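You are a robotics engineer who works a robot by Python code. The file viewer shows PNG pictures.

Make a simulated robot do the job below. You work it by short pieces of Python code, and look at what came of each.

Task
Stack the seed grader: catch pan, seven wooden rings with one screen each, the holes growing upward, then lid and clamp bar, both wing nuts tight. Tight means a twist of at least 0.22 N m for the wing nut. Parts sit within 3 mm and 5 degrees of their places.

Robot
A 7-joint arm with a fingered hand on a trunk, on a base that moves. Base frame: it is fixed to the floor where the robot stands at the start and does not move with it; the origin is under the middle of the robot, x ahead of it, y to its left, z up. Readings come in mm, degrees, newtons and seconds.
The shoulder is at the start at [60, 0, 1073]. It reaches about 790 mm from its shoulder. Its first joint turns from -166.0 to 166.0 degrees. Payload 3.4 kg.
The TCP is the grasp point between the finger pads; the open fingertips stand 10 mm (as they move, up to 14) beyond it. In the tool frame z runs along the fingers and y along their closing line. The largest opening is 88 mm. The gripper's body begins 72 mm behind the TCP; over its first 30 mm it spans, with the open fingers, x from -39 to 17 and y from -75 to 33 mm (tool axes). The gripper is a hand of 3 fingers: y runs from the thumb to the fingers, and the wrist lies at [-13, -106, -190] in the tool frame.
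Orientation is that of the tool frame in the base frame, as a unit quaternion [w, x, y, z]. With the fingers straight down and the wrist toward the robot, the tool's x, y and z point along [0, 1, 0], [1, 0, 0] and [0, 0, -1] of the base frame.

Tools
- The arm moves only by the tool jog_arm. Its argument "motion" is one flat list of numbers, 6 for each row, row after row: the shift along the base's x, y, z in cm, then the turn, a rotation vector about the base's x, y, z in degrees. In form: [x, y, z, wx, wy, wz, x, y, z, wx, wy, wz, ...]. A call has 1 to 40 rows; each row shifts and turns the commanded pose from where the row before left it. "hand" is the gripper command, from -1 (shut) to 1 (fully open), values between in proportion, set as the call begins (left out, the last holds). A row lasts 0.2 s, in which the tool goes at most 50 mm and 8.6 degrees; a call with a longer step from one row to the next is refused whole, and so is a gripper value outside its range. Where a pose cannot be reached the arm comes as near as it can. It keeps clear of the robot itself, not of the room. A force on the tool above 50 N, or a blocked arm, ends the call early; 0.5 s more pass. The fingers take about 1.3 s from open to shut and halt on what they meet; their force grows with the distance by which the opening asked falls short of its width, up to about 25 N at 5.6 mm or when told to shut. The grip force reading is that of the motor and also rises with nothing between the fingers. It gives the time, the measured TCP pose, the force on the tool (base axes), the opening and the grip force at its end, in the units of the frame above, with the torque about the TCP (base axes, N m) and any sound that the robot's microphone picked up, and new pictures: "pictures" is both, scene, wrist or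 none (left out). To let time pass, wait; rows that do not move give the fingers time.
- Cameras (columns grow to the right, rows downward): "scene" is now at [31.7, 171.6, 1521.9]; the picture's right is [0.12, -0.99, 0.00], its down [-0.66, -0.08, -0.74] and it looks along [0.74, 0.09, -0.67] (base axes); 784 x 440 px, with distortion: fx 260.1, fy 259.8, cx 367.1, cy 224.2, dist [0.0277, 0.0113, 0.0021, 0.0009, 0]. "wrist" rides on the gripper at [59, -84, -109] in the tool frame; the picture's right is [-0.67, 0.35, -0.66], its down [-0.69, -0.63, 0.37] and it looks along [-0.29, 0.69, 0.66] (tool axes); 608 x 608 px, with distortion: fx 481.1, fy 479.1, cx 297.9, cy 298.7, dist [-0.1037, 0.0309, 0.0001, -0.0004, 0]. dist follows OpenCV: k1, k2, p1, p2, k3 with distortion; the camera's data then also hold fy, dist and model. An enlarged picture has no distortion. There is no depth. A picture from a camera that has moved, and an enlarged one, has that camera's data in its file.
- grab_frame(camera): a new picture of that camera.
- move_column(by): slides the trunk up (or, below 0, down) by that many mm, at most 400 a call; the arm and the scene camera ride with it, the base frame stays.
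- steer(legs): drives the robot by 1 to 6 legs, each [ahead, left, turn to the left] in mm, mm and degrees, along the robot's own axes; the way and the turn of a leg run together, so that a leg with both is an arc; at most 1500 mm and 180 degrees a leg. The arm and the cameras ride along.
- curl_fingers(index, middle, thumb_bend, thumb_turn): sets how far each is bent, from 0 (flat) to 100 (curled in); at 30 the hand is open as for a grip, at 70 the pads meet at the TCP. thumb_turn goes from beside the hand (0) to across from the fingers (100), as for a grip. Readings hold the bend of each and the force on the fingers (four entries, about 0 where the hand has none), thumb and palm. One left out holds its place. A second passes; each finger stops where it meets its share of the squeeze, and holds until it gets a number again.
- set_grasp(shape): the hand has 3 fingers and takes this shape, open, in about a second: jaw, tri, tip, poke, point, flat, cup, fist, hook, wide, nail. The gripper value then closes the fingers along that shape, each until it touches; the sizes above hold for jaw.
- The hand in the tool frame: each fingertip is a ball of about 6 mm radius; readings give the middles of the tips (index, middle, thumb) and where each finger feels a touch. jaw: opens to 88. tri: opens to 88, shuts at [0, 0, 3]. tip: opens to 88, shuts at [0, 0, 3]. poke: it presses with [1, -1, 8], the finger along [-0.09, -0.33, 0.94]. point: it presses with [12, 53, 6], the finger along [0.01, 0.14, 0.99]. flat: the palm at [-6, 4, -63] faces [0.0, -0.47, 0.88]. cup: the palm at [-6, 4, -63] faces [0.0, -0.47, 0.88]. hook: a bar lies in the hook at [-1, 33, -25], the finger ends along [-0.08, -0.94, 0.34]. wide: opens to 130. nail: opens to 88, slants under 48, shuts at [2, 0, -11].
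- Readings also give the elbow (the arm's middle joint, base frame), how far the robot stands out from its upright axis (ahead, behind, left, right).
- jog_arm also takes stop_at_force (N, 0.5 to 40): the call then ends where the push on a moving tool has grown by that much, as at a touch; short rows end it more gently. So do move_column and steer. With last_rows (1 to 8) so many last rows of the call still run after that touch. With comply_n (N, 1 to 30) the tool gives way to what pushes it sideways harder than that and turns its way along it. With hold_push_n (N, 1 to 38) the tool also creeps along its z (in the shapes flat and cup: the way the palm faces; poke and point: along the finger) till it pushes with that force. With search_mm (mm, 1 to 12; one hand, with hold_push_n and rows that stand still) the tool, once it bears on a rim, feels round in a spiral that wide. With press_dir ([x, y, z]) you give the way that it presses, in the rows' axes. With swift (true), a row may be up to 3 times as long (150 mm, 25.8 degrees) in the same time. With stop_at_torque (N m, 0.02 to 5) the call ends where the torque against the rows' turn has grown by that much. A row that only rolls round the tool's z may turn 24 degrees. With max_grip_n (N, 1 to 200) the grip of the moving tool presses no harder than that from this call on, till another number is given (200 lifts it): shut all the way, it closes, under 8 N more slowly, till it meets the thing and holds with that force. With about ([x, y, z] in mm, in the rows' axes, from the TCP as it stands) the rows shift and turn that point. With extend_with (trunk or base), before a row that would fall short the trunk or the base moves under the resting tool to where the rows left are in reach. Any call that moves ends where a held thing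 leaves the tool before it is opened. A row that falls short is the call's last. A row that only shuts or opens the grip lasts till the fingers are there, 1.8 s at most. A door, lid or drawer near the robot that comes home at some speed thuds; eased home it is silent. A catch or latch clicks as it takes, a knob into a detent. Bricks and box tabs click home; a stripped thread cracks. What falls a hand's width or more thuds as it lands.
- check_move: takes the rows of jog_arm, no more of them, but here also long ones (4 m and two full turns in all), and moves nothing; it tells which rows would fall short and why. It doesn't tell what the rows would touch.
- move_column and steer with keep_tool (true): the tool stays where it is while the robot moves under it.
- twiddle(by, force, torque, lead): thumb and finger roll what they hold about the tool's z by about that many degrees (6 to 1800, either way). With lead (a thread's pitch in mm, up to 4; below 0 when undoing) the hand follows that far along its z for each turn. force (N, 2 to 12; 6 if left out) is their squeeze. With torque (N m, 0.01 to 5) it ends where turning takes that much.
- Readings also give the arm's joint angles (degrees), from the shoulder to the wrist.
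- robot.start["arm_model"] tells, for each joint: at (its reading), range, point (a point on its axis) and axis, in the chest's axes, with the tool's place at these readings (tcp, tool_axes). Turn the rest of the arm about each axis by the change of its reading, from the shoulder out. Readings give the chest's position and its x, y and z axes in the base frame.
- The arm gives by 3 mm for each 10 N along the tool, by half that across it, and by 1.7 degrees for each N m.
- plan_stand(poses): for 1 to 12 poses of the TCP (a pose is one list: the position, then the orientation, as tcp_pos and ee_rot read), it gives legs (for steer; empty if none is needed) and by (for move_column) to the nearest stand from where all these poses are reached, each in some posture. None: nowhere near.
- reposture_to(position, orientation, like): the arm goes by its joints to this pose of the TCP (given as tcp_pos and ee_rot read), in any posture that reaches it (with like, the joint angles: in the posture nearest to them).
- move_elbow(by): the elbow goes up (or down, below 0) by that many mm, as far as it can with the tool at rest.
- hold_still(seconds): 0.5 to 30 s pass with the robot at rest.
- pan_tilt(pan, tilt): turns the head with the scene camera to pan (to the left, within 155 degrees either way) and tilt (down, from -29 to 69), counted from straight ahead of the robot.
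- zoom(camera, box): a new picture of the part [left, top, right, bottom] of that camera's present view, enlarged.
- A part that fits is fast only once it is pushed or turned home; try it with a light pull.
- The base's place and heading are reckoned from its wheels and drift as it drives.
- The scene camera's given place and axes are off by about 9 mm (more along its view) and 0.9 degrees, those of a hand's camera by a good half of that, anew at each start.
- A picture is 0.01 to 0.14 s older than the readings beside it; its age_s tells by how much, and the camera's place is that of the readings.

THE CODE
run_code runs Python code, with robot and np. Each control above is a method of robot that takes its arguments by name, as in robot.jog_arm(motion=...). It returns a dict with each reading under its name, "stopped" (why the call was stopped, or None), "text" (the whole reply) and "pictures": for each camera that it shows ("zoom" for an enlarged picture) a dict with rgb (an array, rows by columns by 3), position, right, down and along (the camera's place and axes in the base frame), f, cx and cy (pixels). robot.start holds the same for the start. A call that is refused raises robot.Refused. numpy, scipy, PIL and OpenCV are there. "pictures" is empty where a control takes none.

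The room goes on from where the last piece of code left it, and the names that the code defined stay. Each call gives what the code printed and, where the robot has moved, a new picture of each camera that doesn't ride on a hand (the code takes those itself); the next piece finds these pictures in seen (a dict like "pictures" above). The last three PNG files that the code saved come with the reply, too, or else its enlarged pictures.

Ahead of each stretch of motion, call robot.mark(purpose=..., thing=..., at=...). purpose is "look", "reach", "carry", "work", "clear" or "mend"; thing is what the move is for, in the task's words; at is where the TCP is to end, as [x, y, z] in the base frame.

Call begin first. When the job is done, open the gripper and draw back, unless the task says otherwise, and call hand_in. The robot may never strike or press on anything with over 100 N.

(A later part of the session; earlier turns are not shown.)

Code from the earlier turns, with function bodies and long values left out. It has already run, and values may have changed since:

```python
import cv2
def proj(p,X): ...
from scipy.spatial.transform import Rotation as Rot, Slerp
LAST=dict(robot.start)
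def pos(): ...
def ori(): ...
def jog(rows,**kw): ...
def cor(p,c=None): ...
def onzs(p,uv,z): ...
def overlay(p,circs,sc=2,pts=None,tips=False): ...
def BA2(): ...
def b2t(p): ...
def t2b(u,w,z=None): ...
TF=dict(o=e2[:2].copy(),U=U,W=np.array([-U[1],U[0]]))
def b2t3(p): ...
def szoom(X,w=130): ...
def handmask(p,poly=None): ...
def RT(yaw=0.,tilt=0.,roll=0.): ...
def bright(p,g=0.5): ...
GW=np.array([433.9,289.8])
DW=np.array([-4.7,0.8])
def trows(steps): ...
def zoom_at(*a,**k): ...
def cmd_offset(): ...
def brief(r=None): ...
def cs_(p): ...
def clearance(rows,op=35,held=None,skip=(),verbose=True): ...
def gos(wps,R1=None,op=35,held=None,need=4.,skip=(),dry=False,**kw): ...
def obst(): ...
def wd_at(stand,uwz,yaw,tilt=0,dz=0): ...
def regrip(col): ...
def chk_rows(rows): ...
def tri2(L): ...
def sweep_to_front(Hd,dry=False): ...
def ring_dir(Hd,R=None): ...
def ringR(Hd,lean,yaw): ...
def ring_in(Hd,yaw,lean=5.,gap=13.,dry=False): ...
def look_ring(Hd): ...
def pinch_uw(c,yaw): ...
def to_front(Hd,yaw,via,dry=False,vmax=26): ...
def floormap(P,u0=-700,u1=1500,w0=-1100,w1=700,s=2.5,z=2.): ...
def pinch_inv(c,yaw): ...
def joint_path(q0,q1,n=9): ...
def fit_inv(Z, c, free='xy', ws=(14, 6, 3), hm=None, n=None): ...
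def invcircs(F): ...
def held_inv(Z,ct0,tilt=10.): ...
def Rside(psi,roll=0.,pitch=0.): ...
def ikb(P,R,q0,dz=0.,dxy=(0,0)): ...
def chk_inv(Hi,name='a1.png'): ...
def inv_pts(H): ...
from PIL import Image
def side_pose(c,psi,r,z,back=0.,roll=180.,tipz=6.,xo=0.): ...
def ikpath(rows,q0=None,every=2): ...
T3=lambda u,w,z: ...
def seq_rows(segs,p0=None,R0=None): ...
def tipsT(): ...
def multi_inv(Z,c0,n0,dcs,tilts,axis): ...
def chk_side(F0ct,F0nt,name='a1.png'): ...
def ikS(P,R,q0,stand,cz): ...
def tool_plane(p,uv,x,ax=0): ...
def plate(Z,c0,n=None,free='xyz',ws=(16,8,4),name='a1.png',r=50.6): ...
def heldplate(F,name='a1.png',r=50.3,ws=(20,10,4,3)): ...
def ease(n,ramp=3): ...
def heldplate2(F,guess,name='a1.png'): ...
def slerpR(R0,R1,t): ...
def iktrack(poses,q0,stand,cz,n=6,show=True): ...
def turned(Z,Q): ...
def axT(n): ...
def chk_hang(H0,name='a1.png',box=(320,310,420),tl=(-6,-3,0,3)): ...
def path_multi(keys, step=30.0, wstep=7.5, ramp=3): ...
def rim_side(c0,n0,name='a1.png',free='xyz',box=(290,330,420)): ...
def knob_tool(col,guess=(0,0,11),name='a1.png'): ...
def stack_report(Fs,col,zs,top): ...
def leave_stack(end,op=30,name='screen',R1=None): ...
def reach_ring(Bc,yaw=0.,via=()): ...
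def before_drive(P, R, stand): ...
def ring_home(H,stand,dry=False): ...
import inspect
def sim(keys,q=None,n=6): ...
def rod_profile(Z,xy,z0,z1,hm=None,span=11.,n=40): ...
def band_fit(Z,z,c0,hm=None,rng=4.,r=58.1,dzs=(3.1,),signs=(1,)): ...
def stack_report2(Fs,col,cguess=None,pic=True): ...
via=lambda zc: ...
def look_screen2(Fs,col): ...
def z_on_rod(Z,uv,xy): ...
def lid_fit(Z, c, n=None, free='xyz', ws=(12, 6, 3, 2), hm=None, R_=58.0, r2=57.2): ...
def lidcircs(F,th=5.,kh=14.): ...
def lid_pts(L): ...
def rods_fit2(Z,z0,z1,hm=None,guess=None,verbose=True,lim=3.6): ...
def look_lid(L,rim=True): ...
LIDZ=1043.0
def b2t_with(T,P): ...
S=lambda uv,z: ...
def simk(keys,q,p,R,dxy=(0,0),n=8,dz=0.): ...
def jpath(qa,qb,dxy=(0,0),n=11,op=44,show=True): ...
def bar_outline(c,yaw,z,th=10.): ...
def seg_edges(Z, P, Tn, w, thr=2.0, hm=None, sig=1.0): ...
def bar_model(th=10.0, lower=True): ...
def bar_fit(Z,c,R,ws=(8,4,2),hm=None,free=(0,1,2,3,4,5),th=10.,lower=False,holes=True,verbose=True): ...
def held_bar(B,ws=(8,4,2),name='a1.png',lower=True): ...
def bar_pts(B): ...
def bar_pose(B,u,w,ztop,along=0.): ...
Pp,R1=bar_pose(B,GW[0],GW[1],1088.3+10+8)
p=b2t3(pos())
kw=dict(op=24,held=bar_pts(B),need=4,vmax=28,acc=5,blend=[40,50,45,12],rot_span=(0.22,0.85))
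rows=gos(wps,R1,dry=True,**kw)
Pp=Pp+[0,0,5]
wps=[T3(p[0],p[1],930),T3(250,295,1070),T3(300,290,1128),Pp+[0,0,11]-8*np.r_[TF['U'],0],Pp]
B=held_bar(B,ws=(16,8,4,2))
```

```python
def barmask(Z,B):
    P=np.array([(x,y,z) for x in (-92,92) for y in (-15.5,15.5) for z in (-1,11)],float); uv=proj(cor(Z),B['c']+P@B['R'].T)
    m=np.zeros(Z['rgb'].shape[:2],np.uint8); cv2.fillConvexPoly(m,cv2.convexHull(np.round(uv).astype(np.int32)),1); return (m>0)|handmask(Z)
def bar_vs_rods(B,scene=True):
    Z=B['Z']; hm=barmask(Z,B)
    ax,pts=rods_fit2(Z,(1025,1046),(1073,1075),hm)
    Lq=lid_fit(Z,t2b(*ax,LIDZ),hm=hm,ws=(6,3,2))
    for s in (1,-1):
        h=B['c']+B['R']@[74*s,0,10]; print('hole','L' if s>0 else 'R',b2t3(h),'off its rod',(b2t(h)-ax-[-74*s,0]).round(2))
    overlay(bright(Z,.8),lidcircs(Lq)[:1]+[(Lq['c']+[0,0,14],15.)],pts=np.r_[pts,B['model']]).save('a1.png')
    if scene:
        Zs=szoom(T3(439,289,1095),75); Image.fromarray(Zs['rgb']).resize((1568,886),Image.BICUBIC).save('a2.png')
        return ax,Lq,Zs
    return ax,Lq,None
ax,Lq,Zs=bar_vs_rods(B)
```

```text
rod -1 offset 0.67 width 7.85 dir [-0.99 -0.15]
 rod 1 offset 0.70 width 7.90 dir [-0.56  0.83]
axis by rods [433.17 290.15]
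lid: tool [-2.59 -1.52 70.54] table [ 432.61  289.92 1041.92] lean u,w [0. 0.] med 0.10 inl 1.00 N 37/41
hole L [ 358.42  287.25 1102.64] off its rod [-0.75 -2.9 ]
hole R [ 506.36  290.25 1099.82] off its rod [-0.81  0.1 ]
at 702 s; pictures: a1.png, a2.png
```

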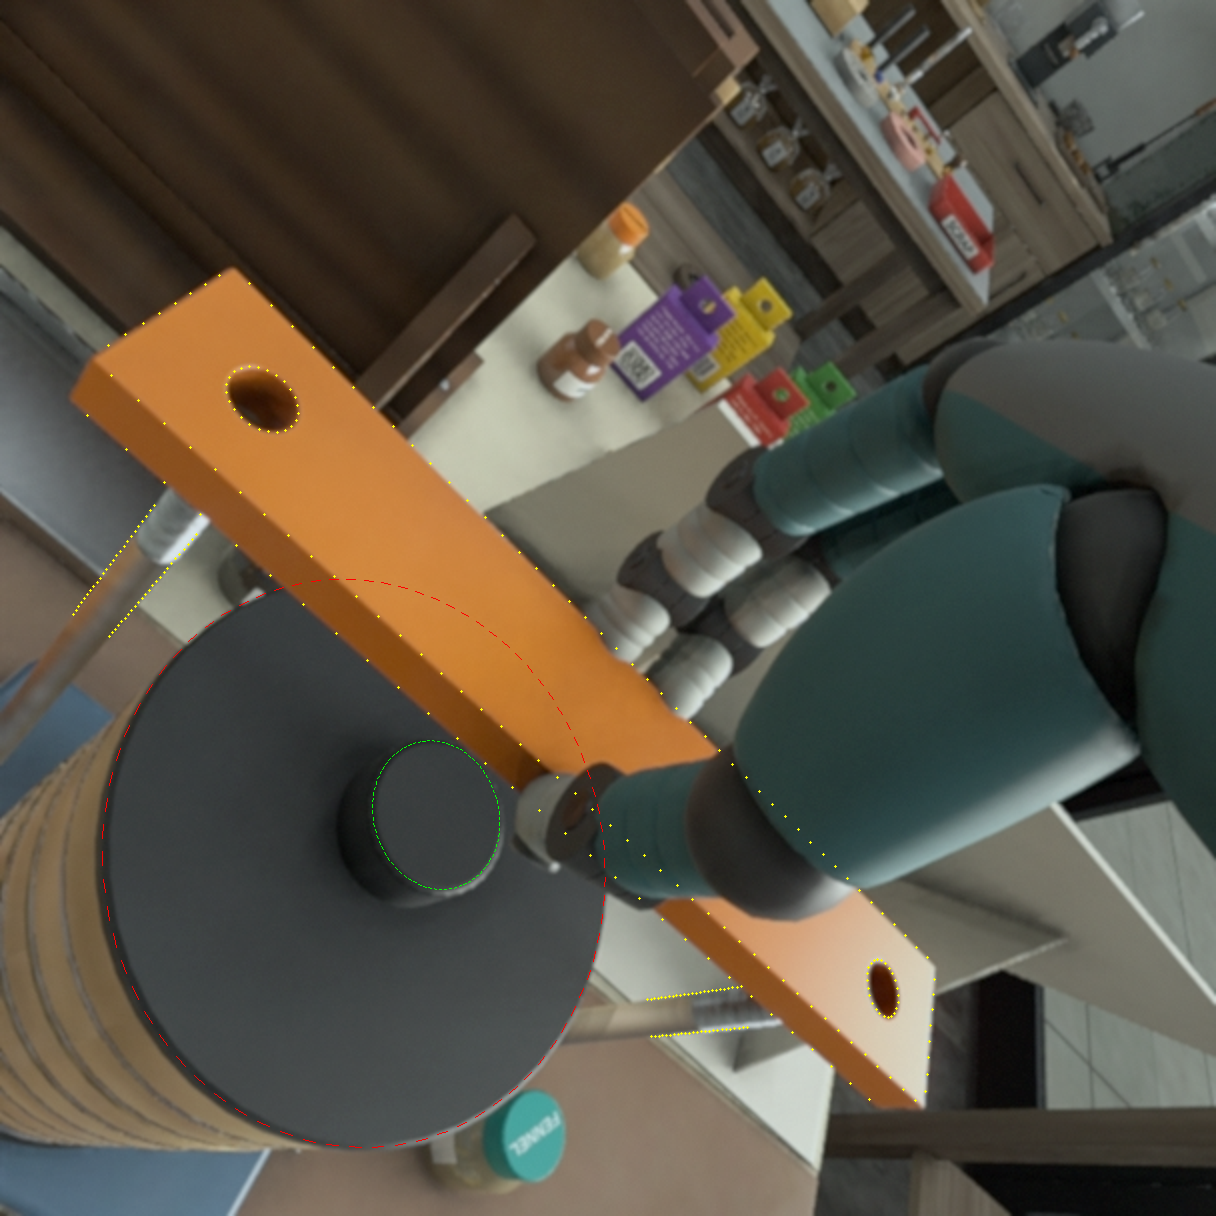

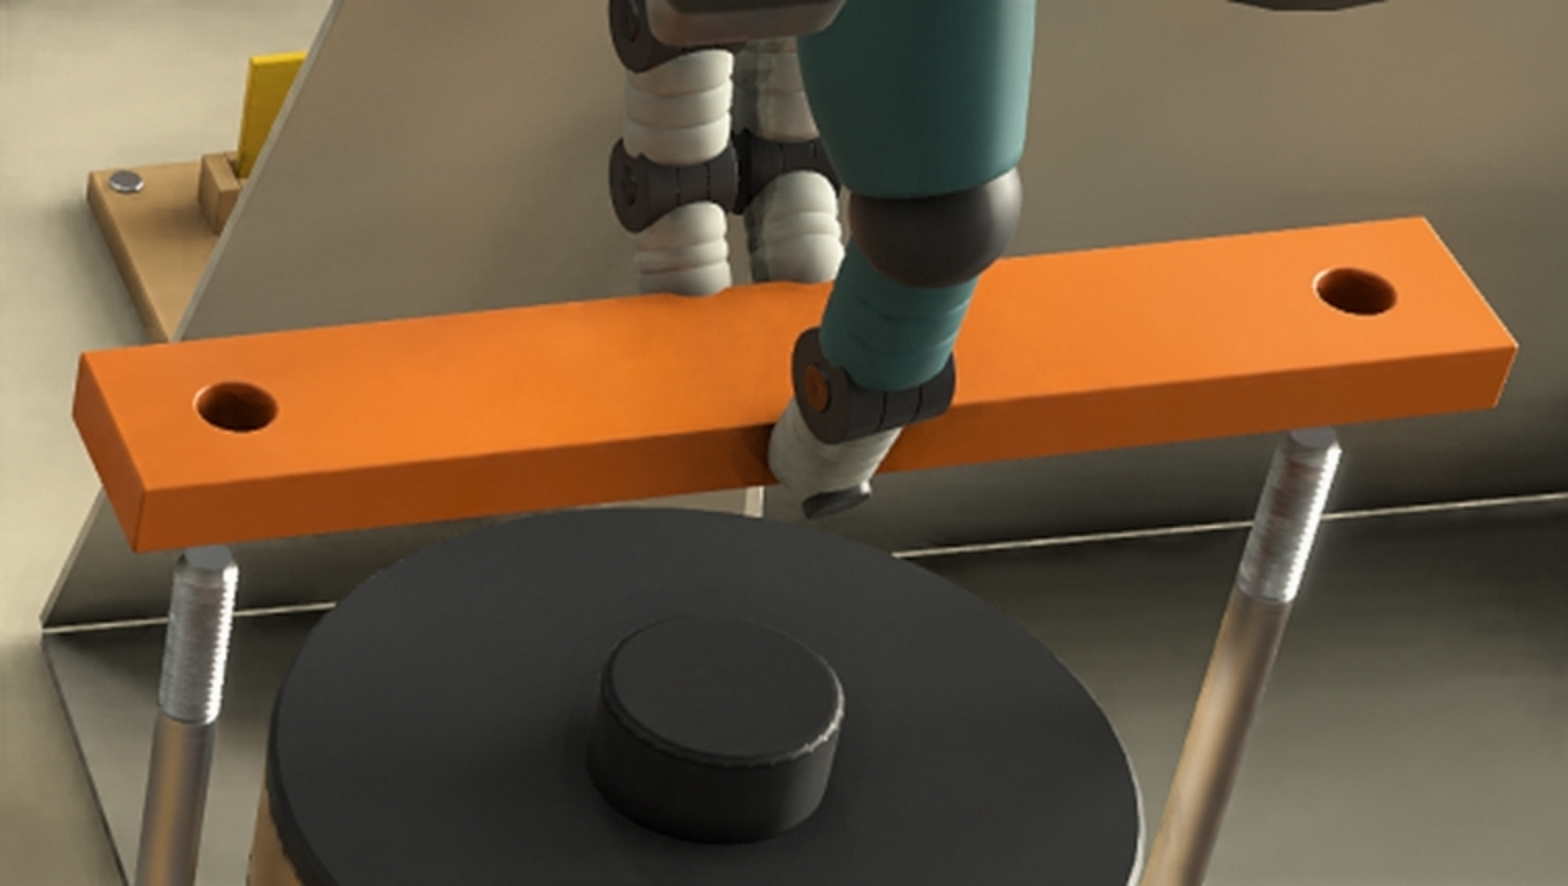

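```python
sc=cs_(Zs); tp=[b2t3(x) for x in onzs(sc,np.array([[207,557.],[1315,438]])/2-0.25,1088.3)]
hL=b2t3(onzs(sc,np.array([[237,407.]])/2-0.25,1088.3+25.4)[0]); hR=b2t3(onzs(sc,np.array([[1355,291.]])/2-0.25,1088.3+22.6)[0])
print(tp,hL-tp[0],hR-tp[1])
sh=np.r_[-(DW[0]*TF['U']+DW[1]*TF['W']),1.1]
Bs=bar_fit(Zs,B['c']+sh,B['R'],ws=(6,3,2),lower=True,th=9.7); print(b2t3(Bs['c']-sh+[0,0,1.1]))
overlay(Zs,[],pts=Bs['model']).save('a2.png')
```

```text
[array([ 359.88,  289.65, 1088.3 ]), array([ 507.86,  289.19, 1088.3 ])] [-0.02 -3.48 25.4 ] [-0.8  0.1 22.6]
bar: tool [-10.66   3.73   5.01] turn in tool [ 0.44  0.16 -0.99] | table [ 441.26  293.2  1107.5 ] along -179.47 lean u,w [ 0.63 -1.23] th 9.7 med 0.23 px inl 0.96 N 171
[ 436.56  294.   1107.5 ]
at 702 s; pictures: a2.png
```

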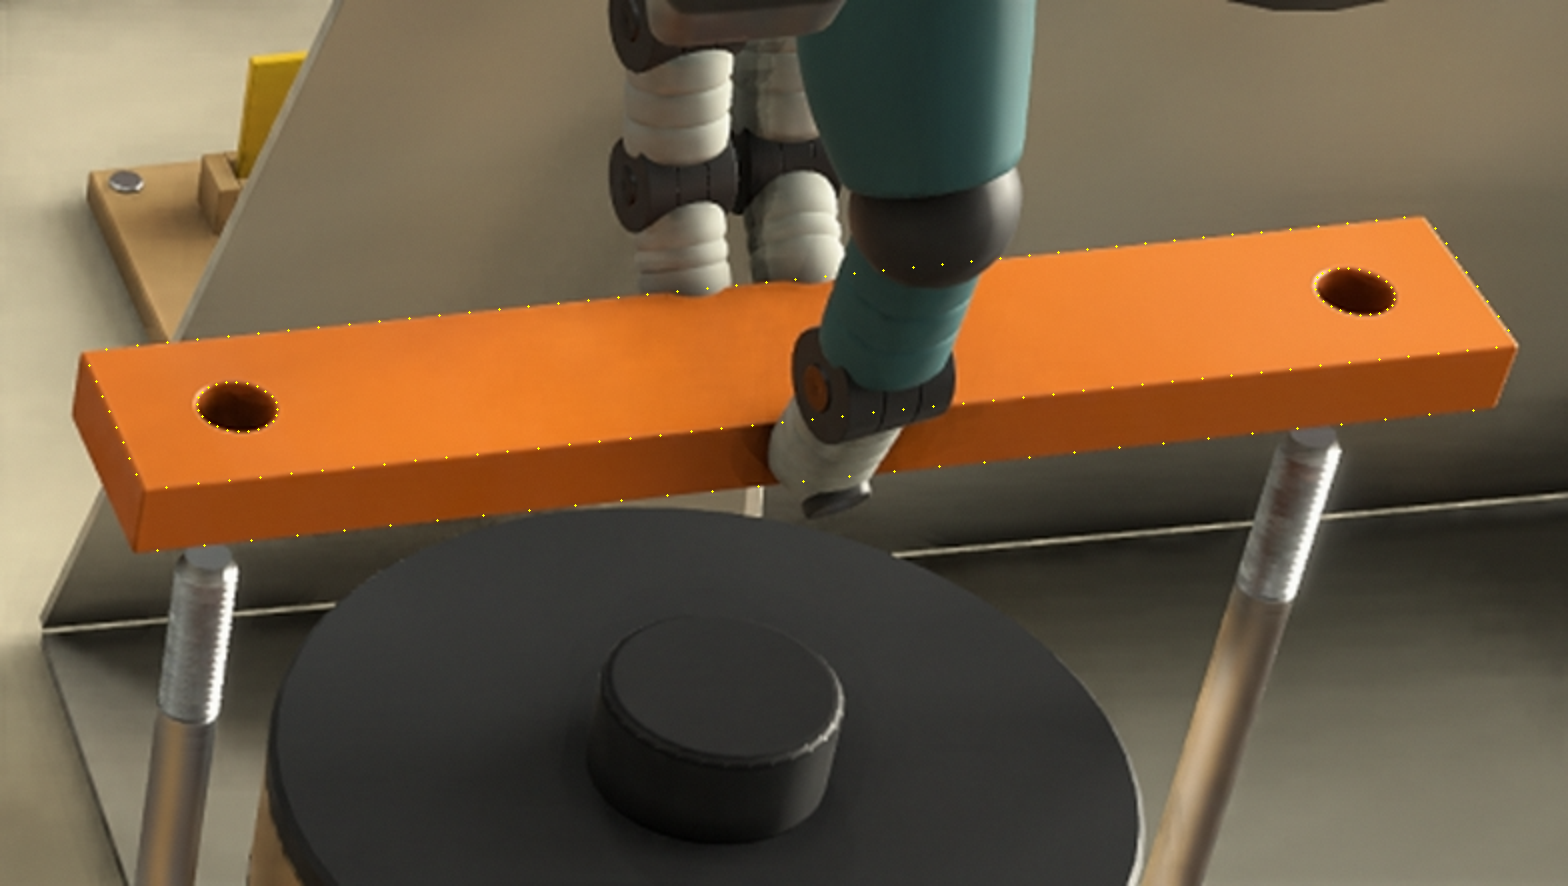

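```python
def pose_step(Pn,Rn,n=3,keep=0.4):
    o=cmd_offset(); d=Pn-pos()-(1-keep)*o; rv=Rot.from_matrix(Rn@ori().T).as_rotvec(degrees=True)
    return np.array([np.r_[d/10/n,rv/n]]*n)
ROD=Lq['c'][2]+45.3
Pn,Rn=bar_pose(B,ax[0]-0.15,ax[1]+0.1,ROD+10+4.5,along=-0.12)
jog(pose_step(Pn,Rn,3),stop_at_force=3.); brief()
B=held_bar(B,ws=(6,3,2),name=None); ax,Lq,Zs=bar_vs_rods(B)
```

```text
t 703.3 tcp [ 430.2  292.9 1101.5] cmd-true [ 1.2 -1.1  1.2] F [ 0.3 -0.8 -0.6] open 22.6 grip 13.8 [9.0, 4.7, 13.8] q [11, 14, -8, 88, 17, 43, -26] 
   >> touch: [[6.4, 12.9, 3.3], [-8.7, 13.4, 2.5], [0.5, -15.3, 1.7]]
bar: tool [-1.5  -1.24  0.95] turn in tool [ 0.56 -0.23  0.37] | table [ 431.71  291.59 1100.59] along 178.34 lean u,w [-1.07  0.14] th 9.7 med 0.25 px inl 0.95 N 149
 rod -1 offset 0.70 width 8.00 dir [-0.99 -0.11]
 rod 1 offset 1.45 width 7.90 dir [-0.52  0.85]
axis by rods [433.06 290.99]
lid: tool [-1.64 -2.65 59.66] table [ 432.69  290.6  1041.88] lean u,w [0. 0.] med 0.08 inl 1.00 N 30/43
hole L [ 357.94  293.71 1089.19] off its rod [-1.12  2.72]
hole R [ 505.86  289.43 1091.98] off its rod [-1.2  -1.56]
at 703 s; pictures: scene, a1.png, a2.png
```

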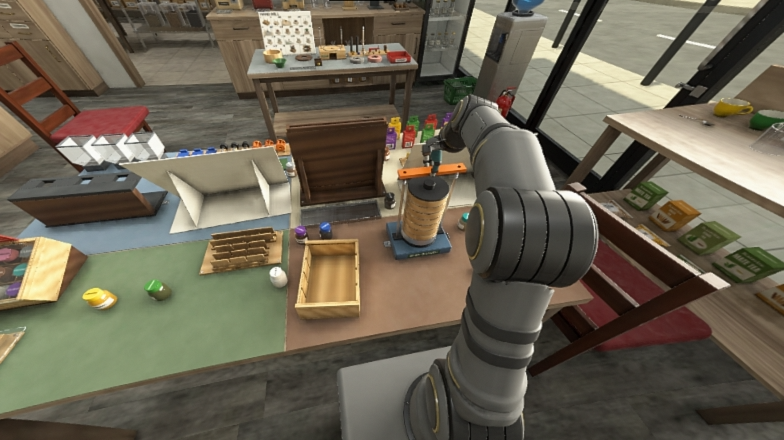

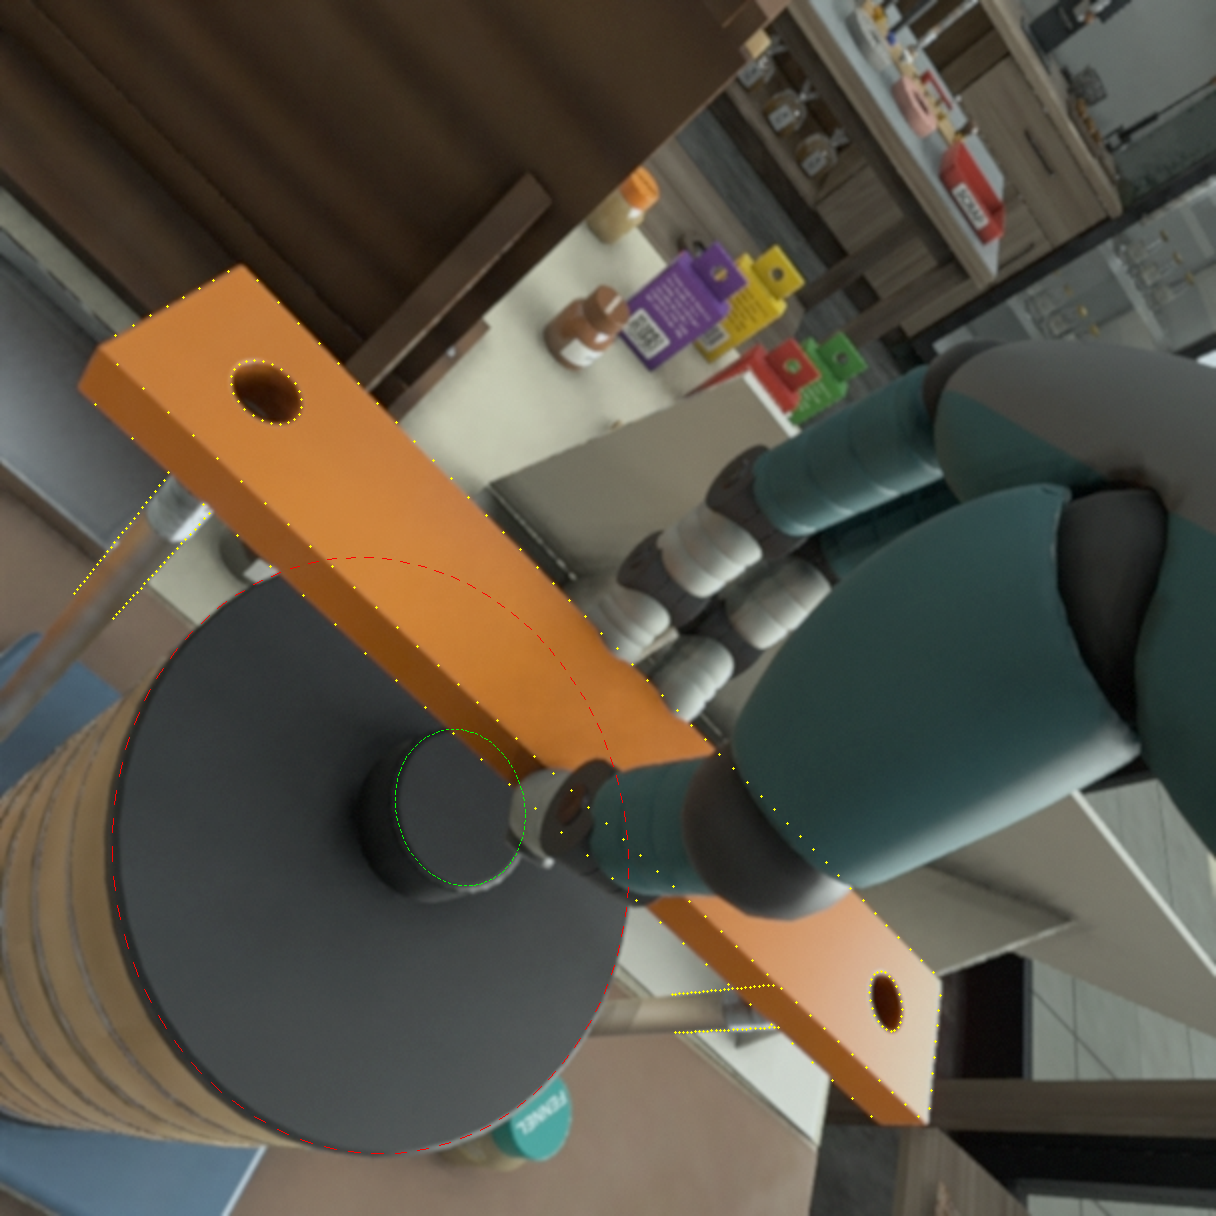

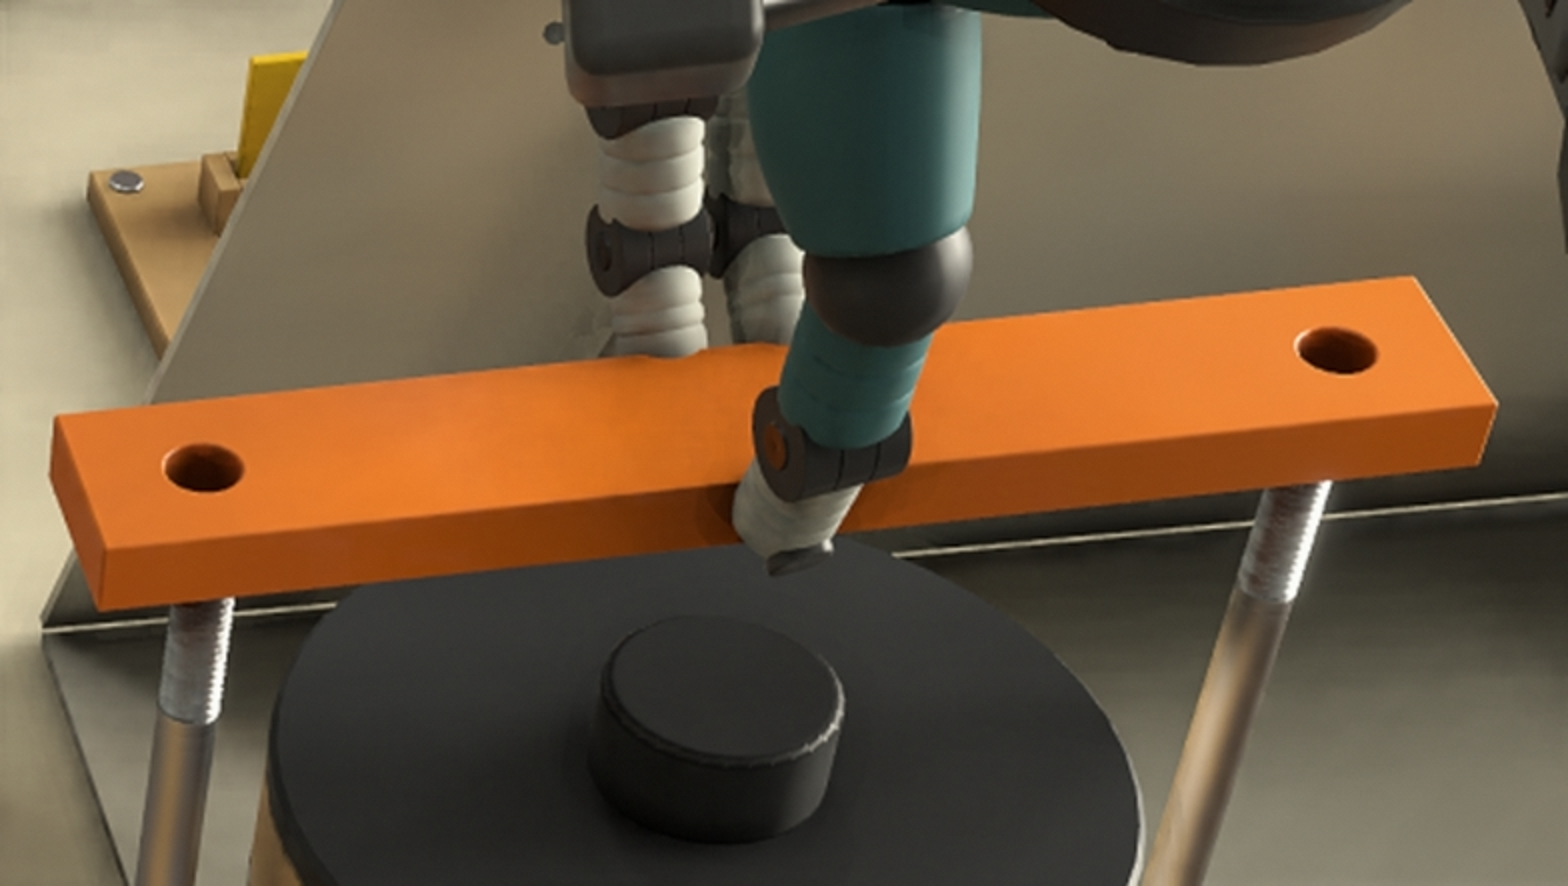

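```python
Pn,Rn=bar_pose(B,ax[0]-0.1,ax[1],B['c'][2]+0.3,along=-0.4)
Rn=Rot.from_rotvec(Rot.from_matrix(Rn@ori().T).as_rotvec()*[0.6,0.6,1]).as_matrix()@ori()
jog(pose_step(Pn,Rn,2,keep=0.6),stop_at_force=3.); brief()
B=held_bar(B,ws=(8,4,2),name=None); ax,Lq,Zs=bar_vs_rods(B,scene=False)
```

```text
t 704.1 tcp [ 432.5  290.9 1102.1] cmd-true [-0.3  0.7  0.4] F [ 0.4 -0.  -0.7] open 22.6 grip 14.4 [9.1, 4.7, 13.8] q [12, 15, -8, 87, 19, 43, -28] 
   >> touch: [[5.8, 12.4, 2.8], [-9.1, 13.2, 2.8], [1.1, -15.2, 2.1]]
bar: tool [-1.48 -1.22  1.01] turn in tool [ 0.48 -0.21  0.4 ] | table [ 434.02  289.71 1101.12] along 179.39 lean u,w [-0.56  0.03] th 9.7 med 0.26 px inl 0.94 N 150
 rod -1 offset -1.78 width 7.95 dir [-0.99 -0.16]
 rod 1 offset -1.80 width 7.90 dir [-0.55  0.84]
axis by rods [435.84 288.92]
lid: tool [-2.45 -2.9  59.44] table [ 435.34  288.48 1042.68] lean u,w [0. 0.] med 0.09 inl 0.99 N 32/41
hole L [ 360.13  290.49 1090.39] off its rod [-1.72  1.56]
hole R [ 508.11  288.91 1091.84] off its rod [-1.73 -0.01]
at 704 s; pictures: scene, a1.png
```

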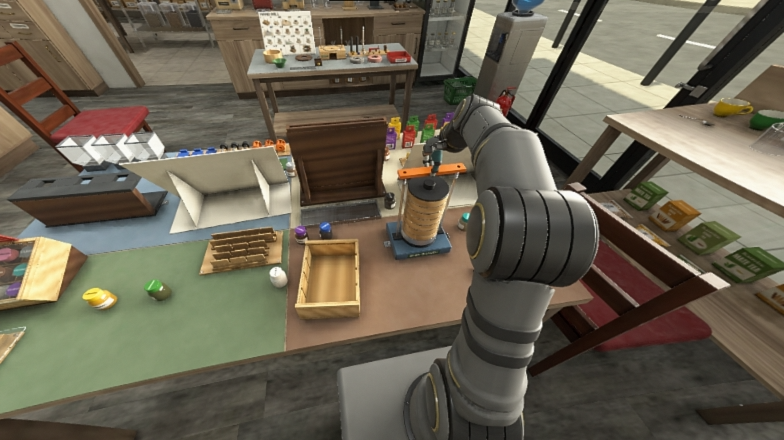

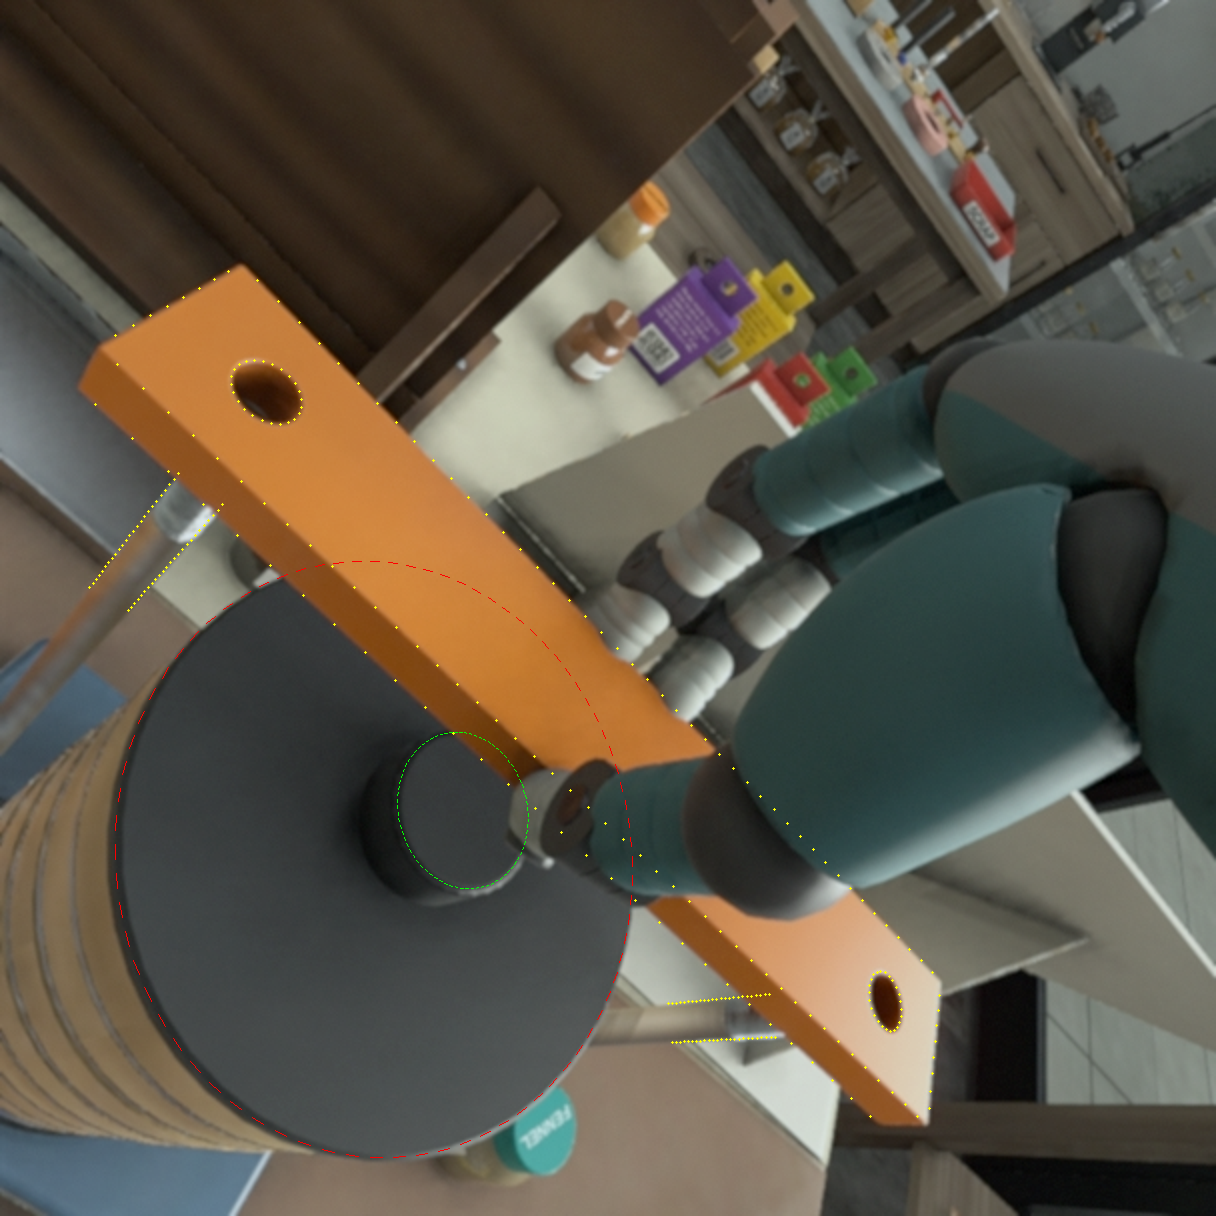

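```python
rows=np.array(trows([(0.9,-0.4,-0.5),(0.8,-0.3,-0.5)]),float).reshape(-1,6); rows[:,5]=0.15
jog(rows,stop_at_force=3.); brief()
B=held_bar(B,ws=(8,4,2),name=None); ax,Lq,Zs=bar_vs_rods(B,scene=False)
```

```text
t 705.1 tcp [ 434.5  291.9 1101.3] cmd-true [-0.6 -1.   0.2] F [ 0.2 -0.3 -1.5] open 22.6 grip 13.8 [9.1, 4.7, 13.7] q [12, 15, -8, 87, 19, 44, -29] 
   >> touch: [[6.4, 12.6, 3.5], [-8.8, 13.6, 2.9], [1.3, -15.6, 2.0]]
bar: tool [-1.48 -1.21  1.  ] turn in tool [ 0.42 -0.25  0.41] | table [ 435.98  290.71 1100.25] along 179.38 lean u,w [-0.56  0.06] th 9.7 med 0.25 px inl 0.95 N 149
 rod -1 offset -0.98 width 7.85 dir [-0.98 -0.19]
 rod 1 offset -0.65 width 7.80 dir [-0.55  0.83]
axis by rods [434.91 289.69]
lid: tool [ 0.51 -2.89 59.2 ] table [ 434.29  289.4  1042.03] lean u,w [0. 0.] med 0.12 inl 1.00 N 33/41
hole L [ 362.08  291.5  1089.53] off its rod [1.17 1.81]
hole R [ 510.07  289.89 1090.98] off its rod [1.15 0.2 ]
at 705 s; pictures: scene, a1.png
```

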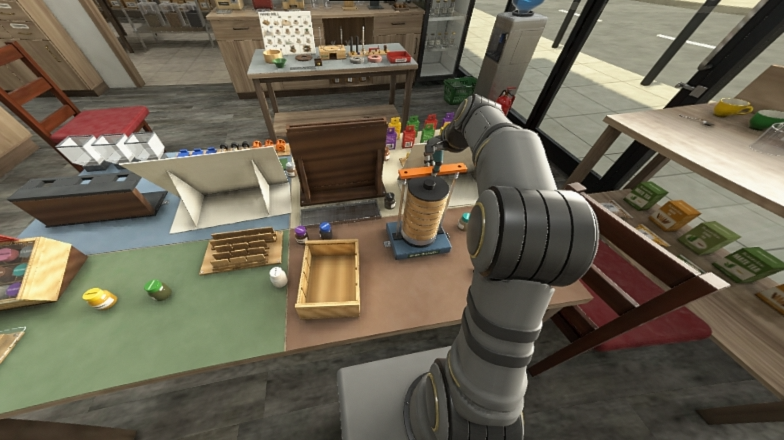

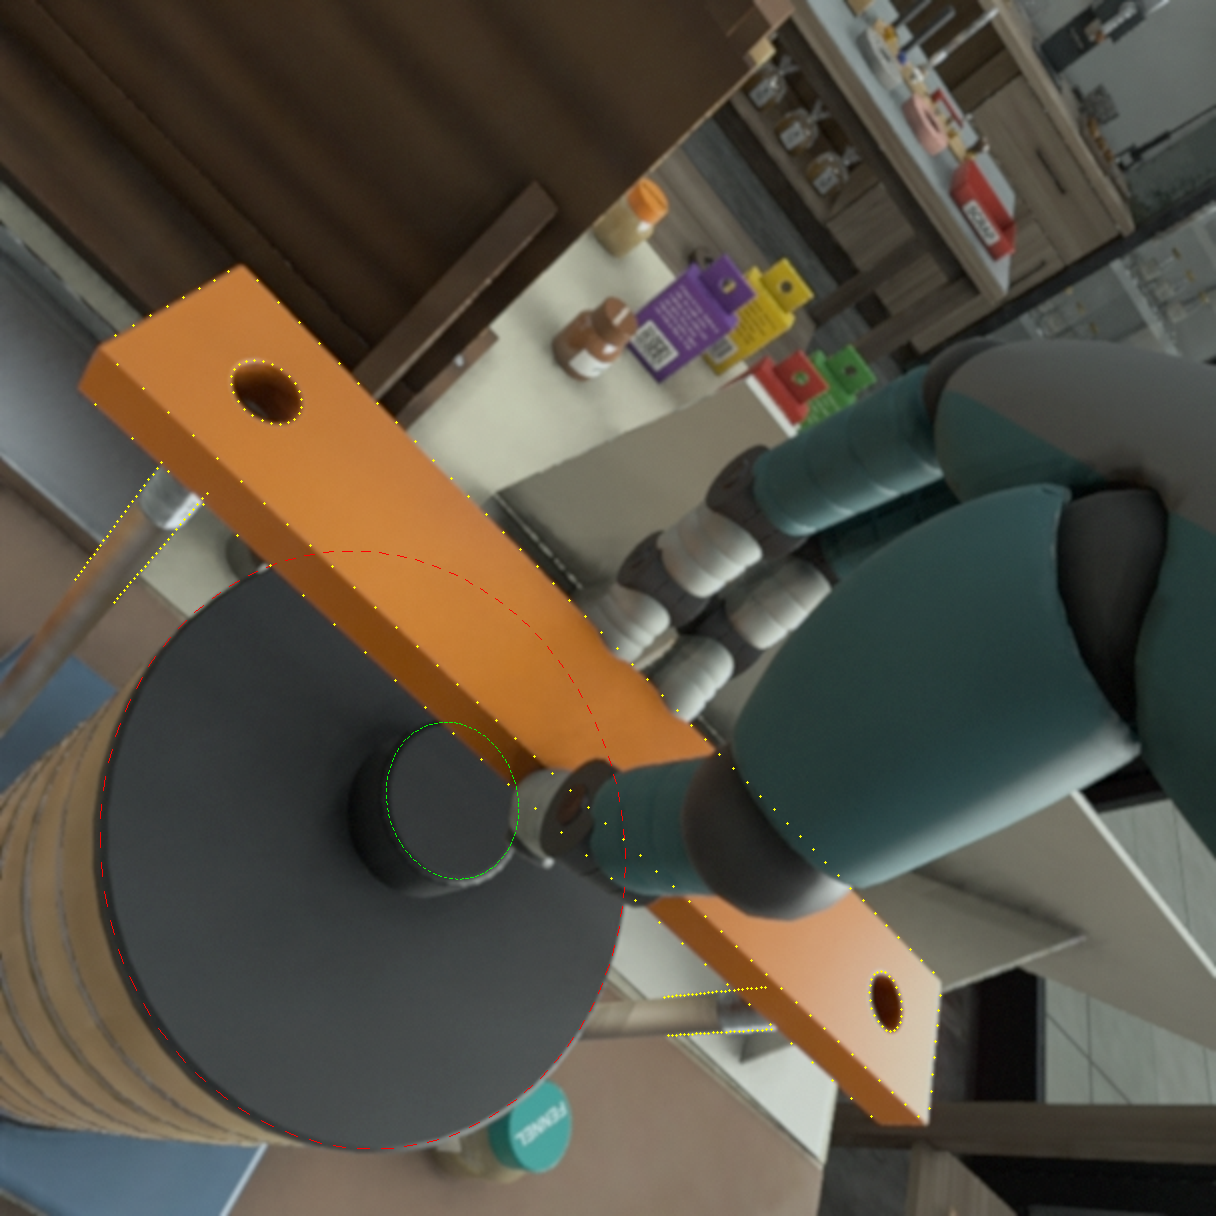

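```python
rows=np.array(trows([(-0.5,-0.35,-0.6),(-0.3,-0.25,-0.9)]+[(0,0,-1.1)]*5),float).reshape(-1,6); rows[:2,5]=0.2
jog(rows,stop_at_force=2.5); brief()
B=held_bar(B,ws=(12,6,3,2),name=None); ax,Lq,Zs=bar_vs_rods(B,scene=True)
```

```text
t 707.0 tcp [ 433.3  292.2 1093.5] cmd-true [-0.3 -1.8  0.9] F [-0.5 -0.3 -0.5] open 22.3 grip 14.1 [8.8, 4.6, 13.7] q [13, 15, -8, 89, 20, 42, -30] 
   >> touch: [[4.5, 13.4, 3.1], [-9.1, 13.1, 3.4], [0.5, -14.6, 2.3]]
bar: tool [-2.23 -1.06  1.02] turn in tool [0.81 0.04 0.15] | table [ 435.56  291.17 1092.48] along -179.81 lean u,w [-0.31  0.31] th 9.7 med 0.25 px inl 0.94 N 150
 rod -1 offset -0.93 width 7.75 dir [-0.98 -0.18]
 rod 1 offset 0.90 width 7.60 dir [-0.55  0.83]
axis by rods [434.56 291.32]
lid: tool [-0.49 -1.76 51.37] table [ 434.12  290.9  1042.12] lean u,w [0. 0.] med 0.08 inl 0.99 N 28/43
hole L [ 361.61  290.88 1082.08] off its rod [ 1.05 -0.44]
hole R [ 509.61  291.36 1082.89] off its rod [1.05 0.05]
at 707 s; pictures: scene, a1.png, a2.png
```

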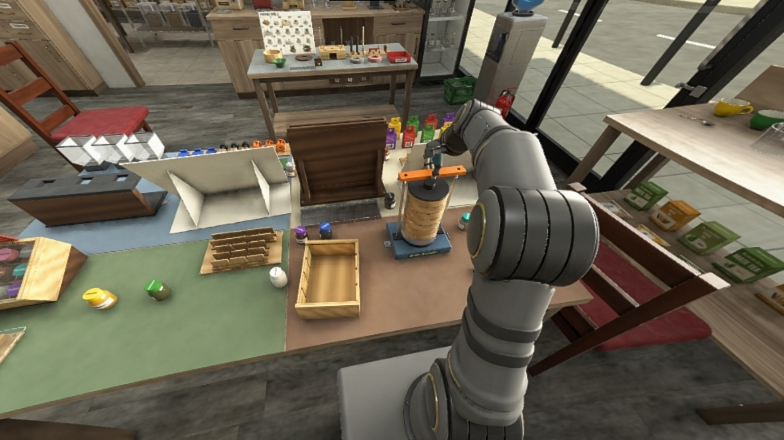

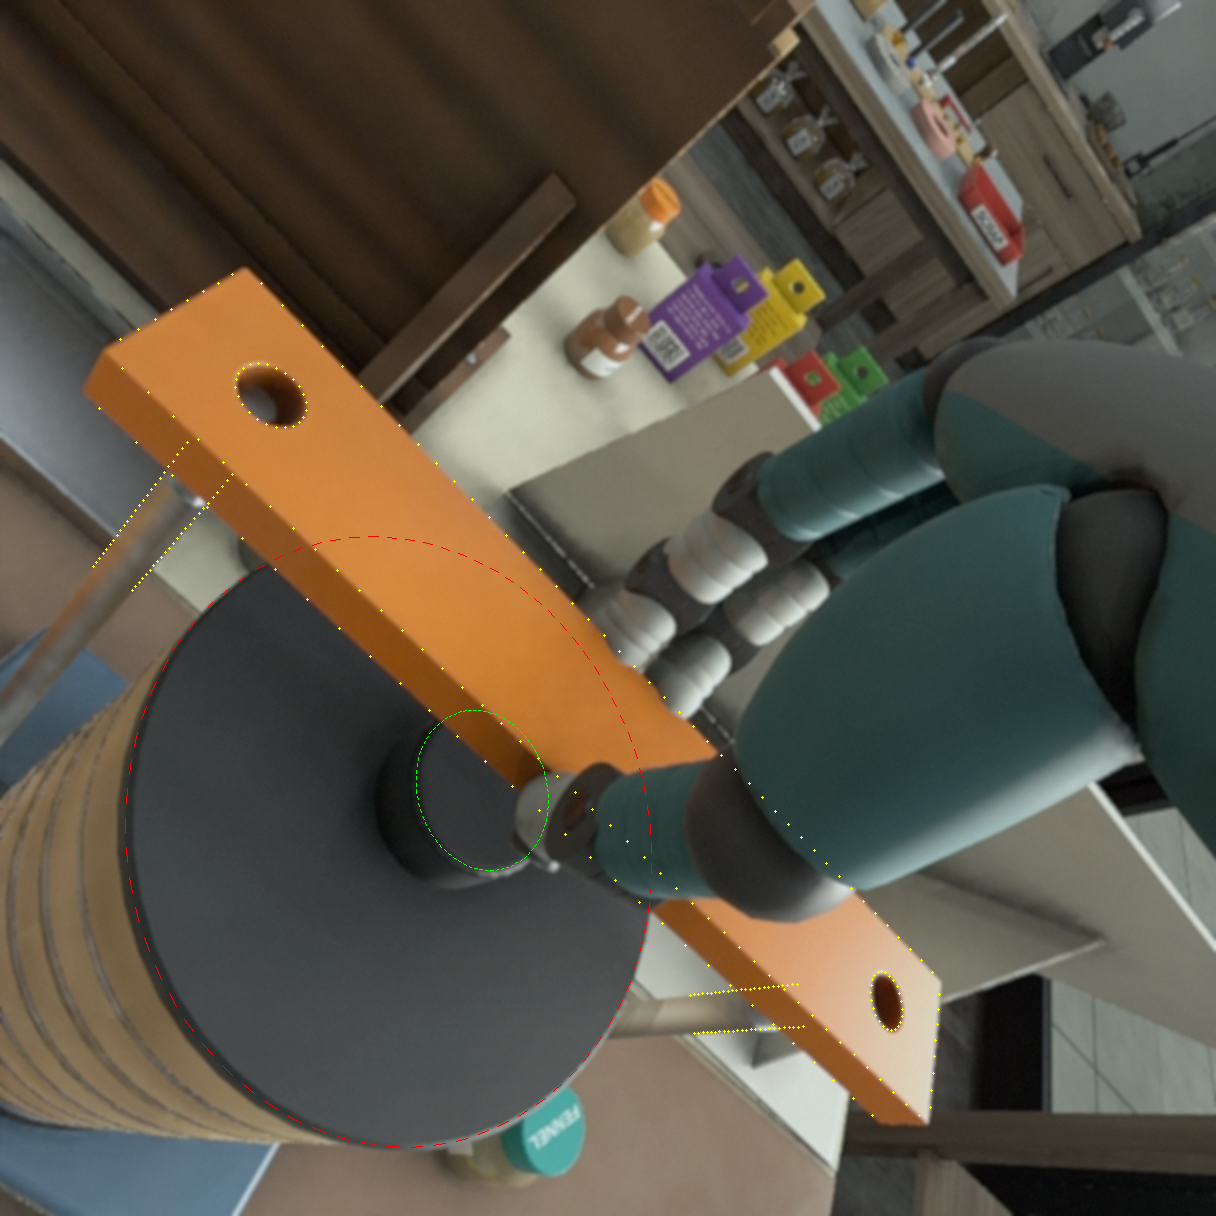

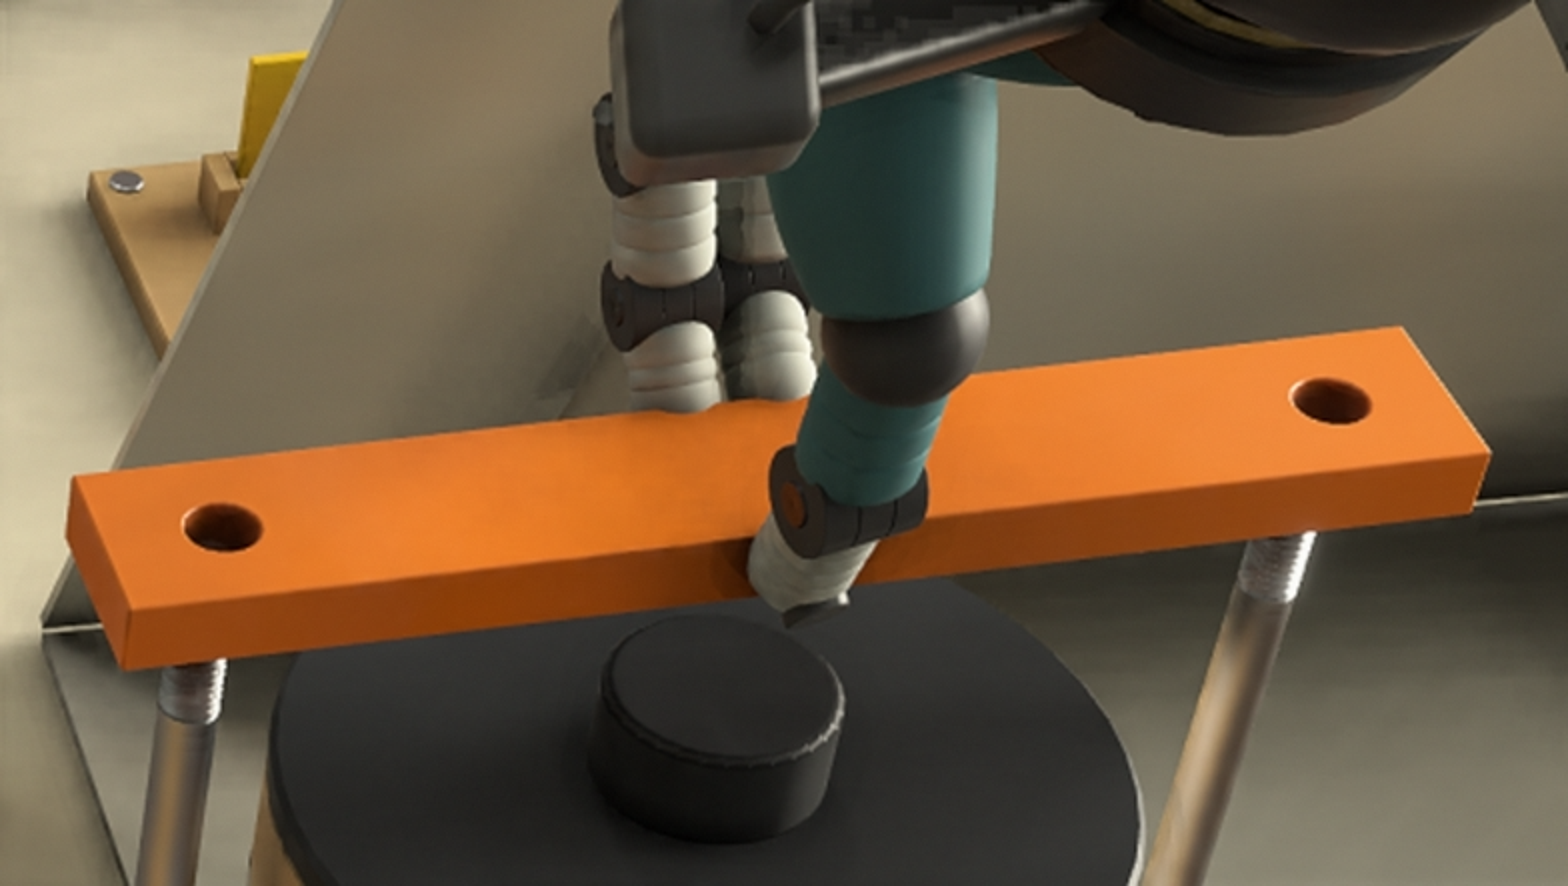

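```python
jog(trows([(-0.5,0.1,-2),(-0.4,0.1,-3),(0,0,-4),(0,0,-4),(0,0,-4),(0,0,-3.5),(0,0,-2.5)]+[(0,0,-1.4)]*6),stop_at_force=3.); brief(); print(LAST['fingertips'])
B=held_bar(B,ws=(12,6,3,2),name='a1.png'); Z=B['Z']
Lq=lid_fit(Z,t2b(*GW,LIDZ),hm=barmask(Z,B),ws=(10,6,3,2)); print('bar top over the lid face',B['c'][2]-Lq['c'][2])
Zs=szoom(T3(439,289,1075),75); Image.fromarray(Zs['rgb']).resize((1568,886),Image.BICUBIC).save('a2.png')
```

```text
t 709.6 tcp [ 433.5  290.8 1070.4] cmd-true [-1.3 -0.3 -0.1] F [-1.2 -0.  -0.7] open 22.3 grip 13.3 [9.3, 4.7, 13.7] q [13, 16, -7, 92, 22, 38, -32] | stopped
   >> touch: [[5.7, 12.8, 2.9], [-9.3, 12.8, 3.4], [-0.3, -15.5, 1.6]] / stopped in row 11
[[4.4, 15.8, 3.3], [-9.1, 16.9, 2.8], [-0.8, -19.4, 2.0]]
bar: tool [-2.28 -0.98  1.2 ] turn in tool [0.54 3.93 0.22] | table [ 435.76  289.84 1069.23] along -179.84 lean u,w [3.59 0.09] th 9.7 med 0.22 px inl 0.95 N 127
lid: tool [ 1.32 -3.79 25.21] table [ 432.32  287.21 1045.18] lean u,w [0. 0.] med 0.15 inl 0.95 N 30/36
bar top over the lid face 24.055182538628287
at 710 s; pictures: scene, a1.png, a2.png
```

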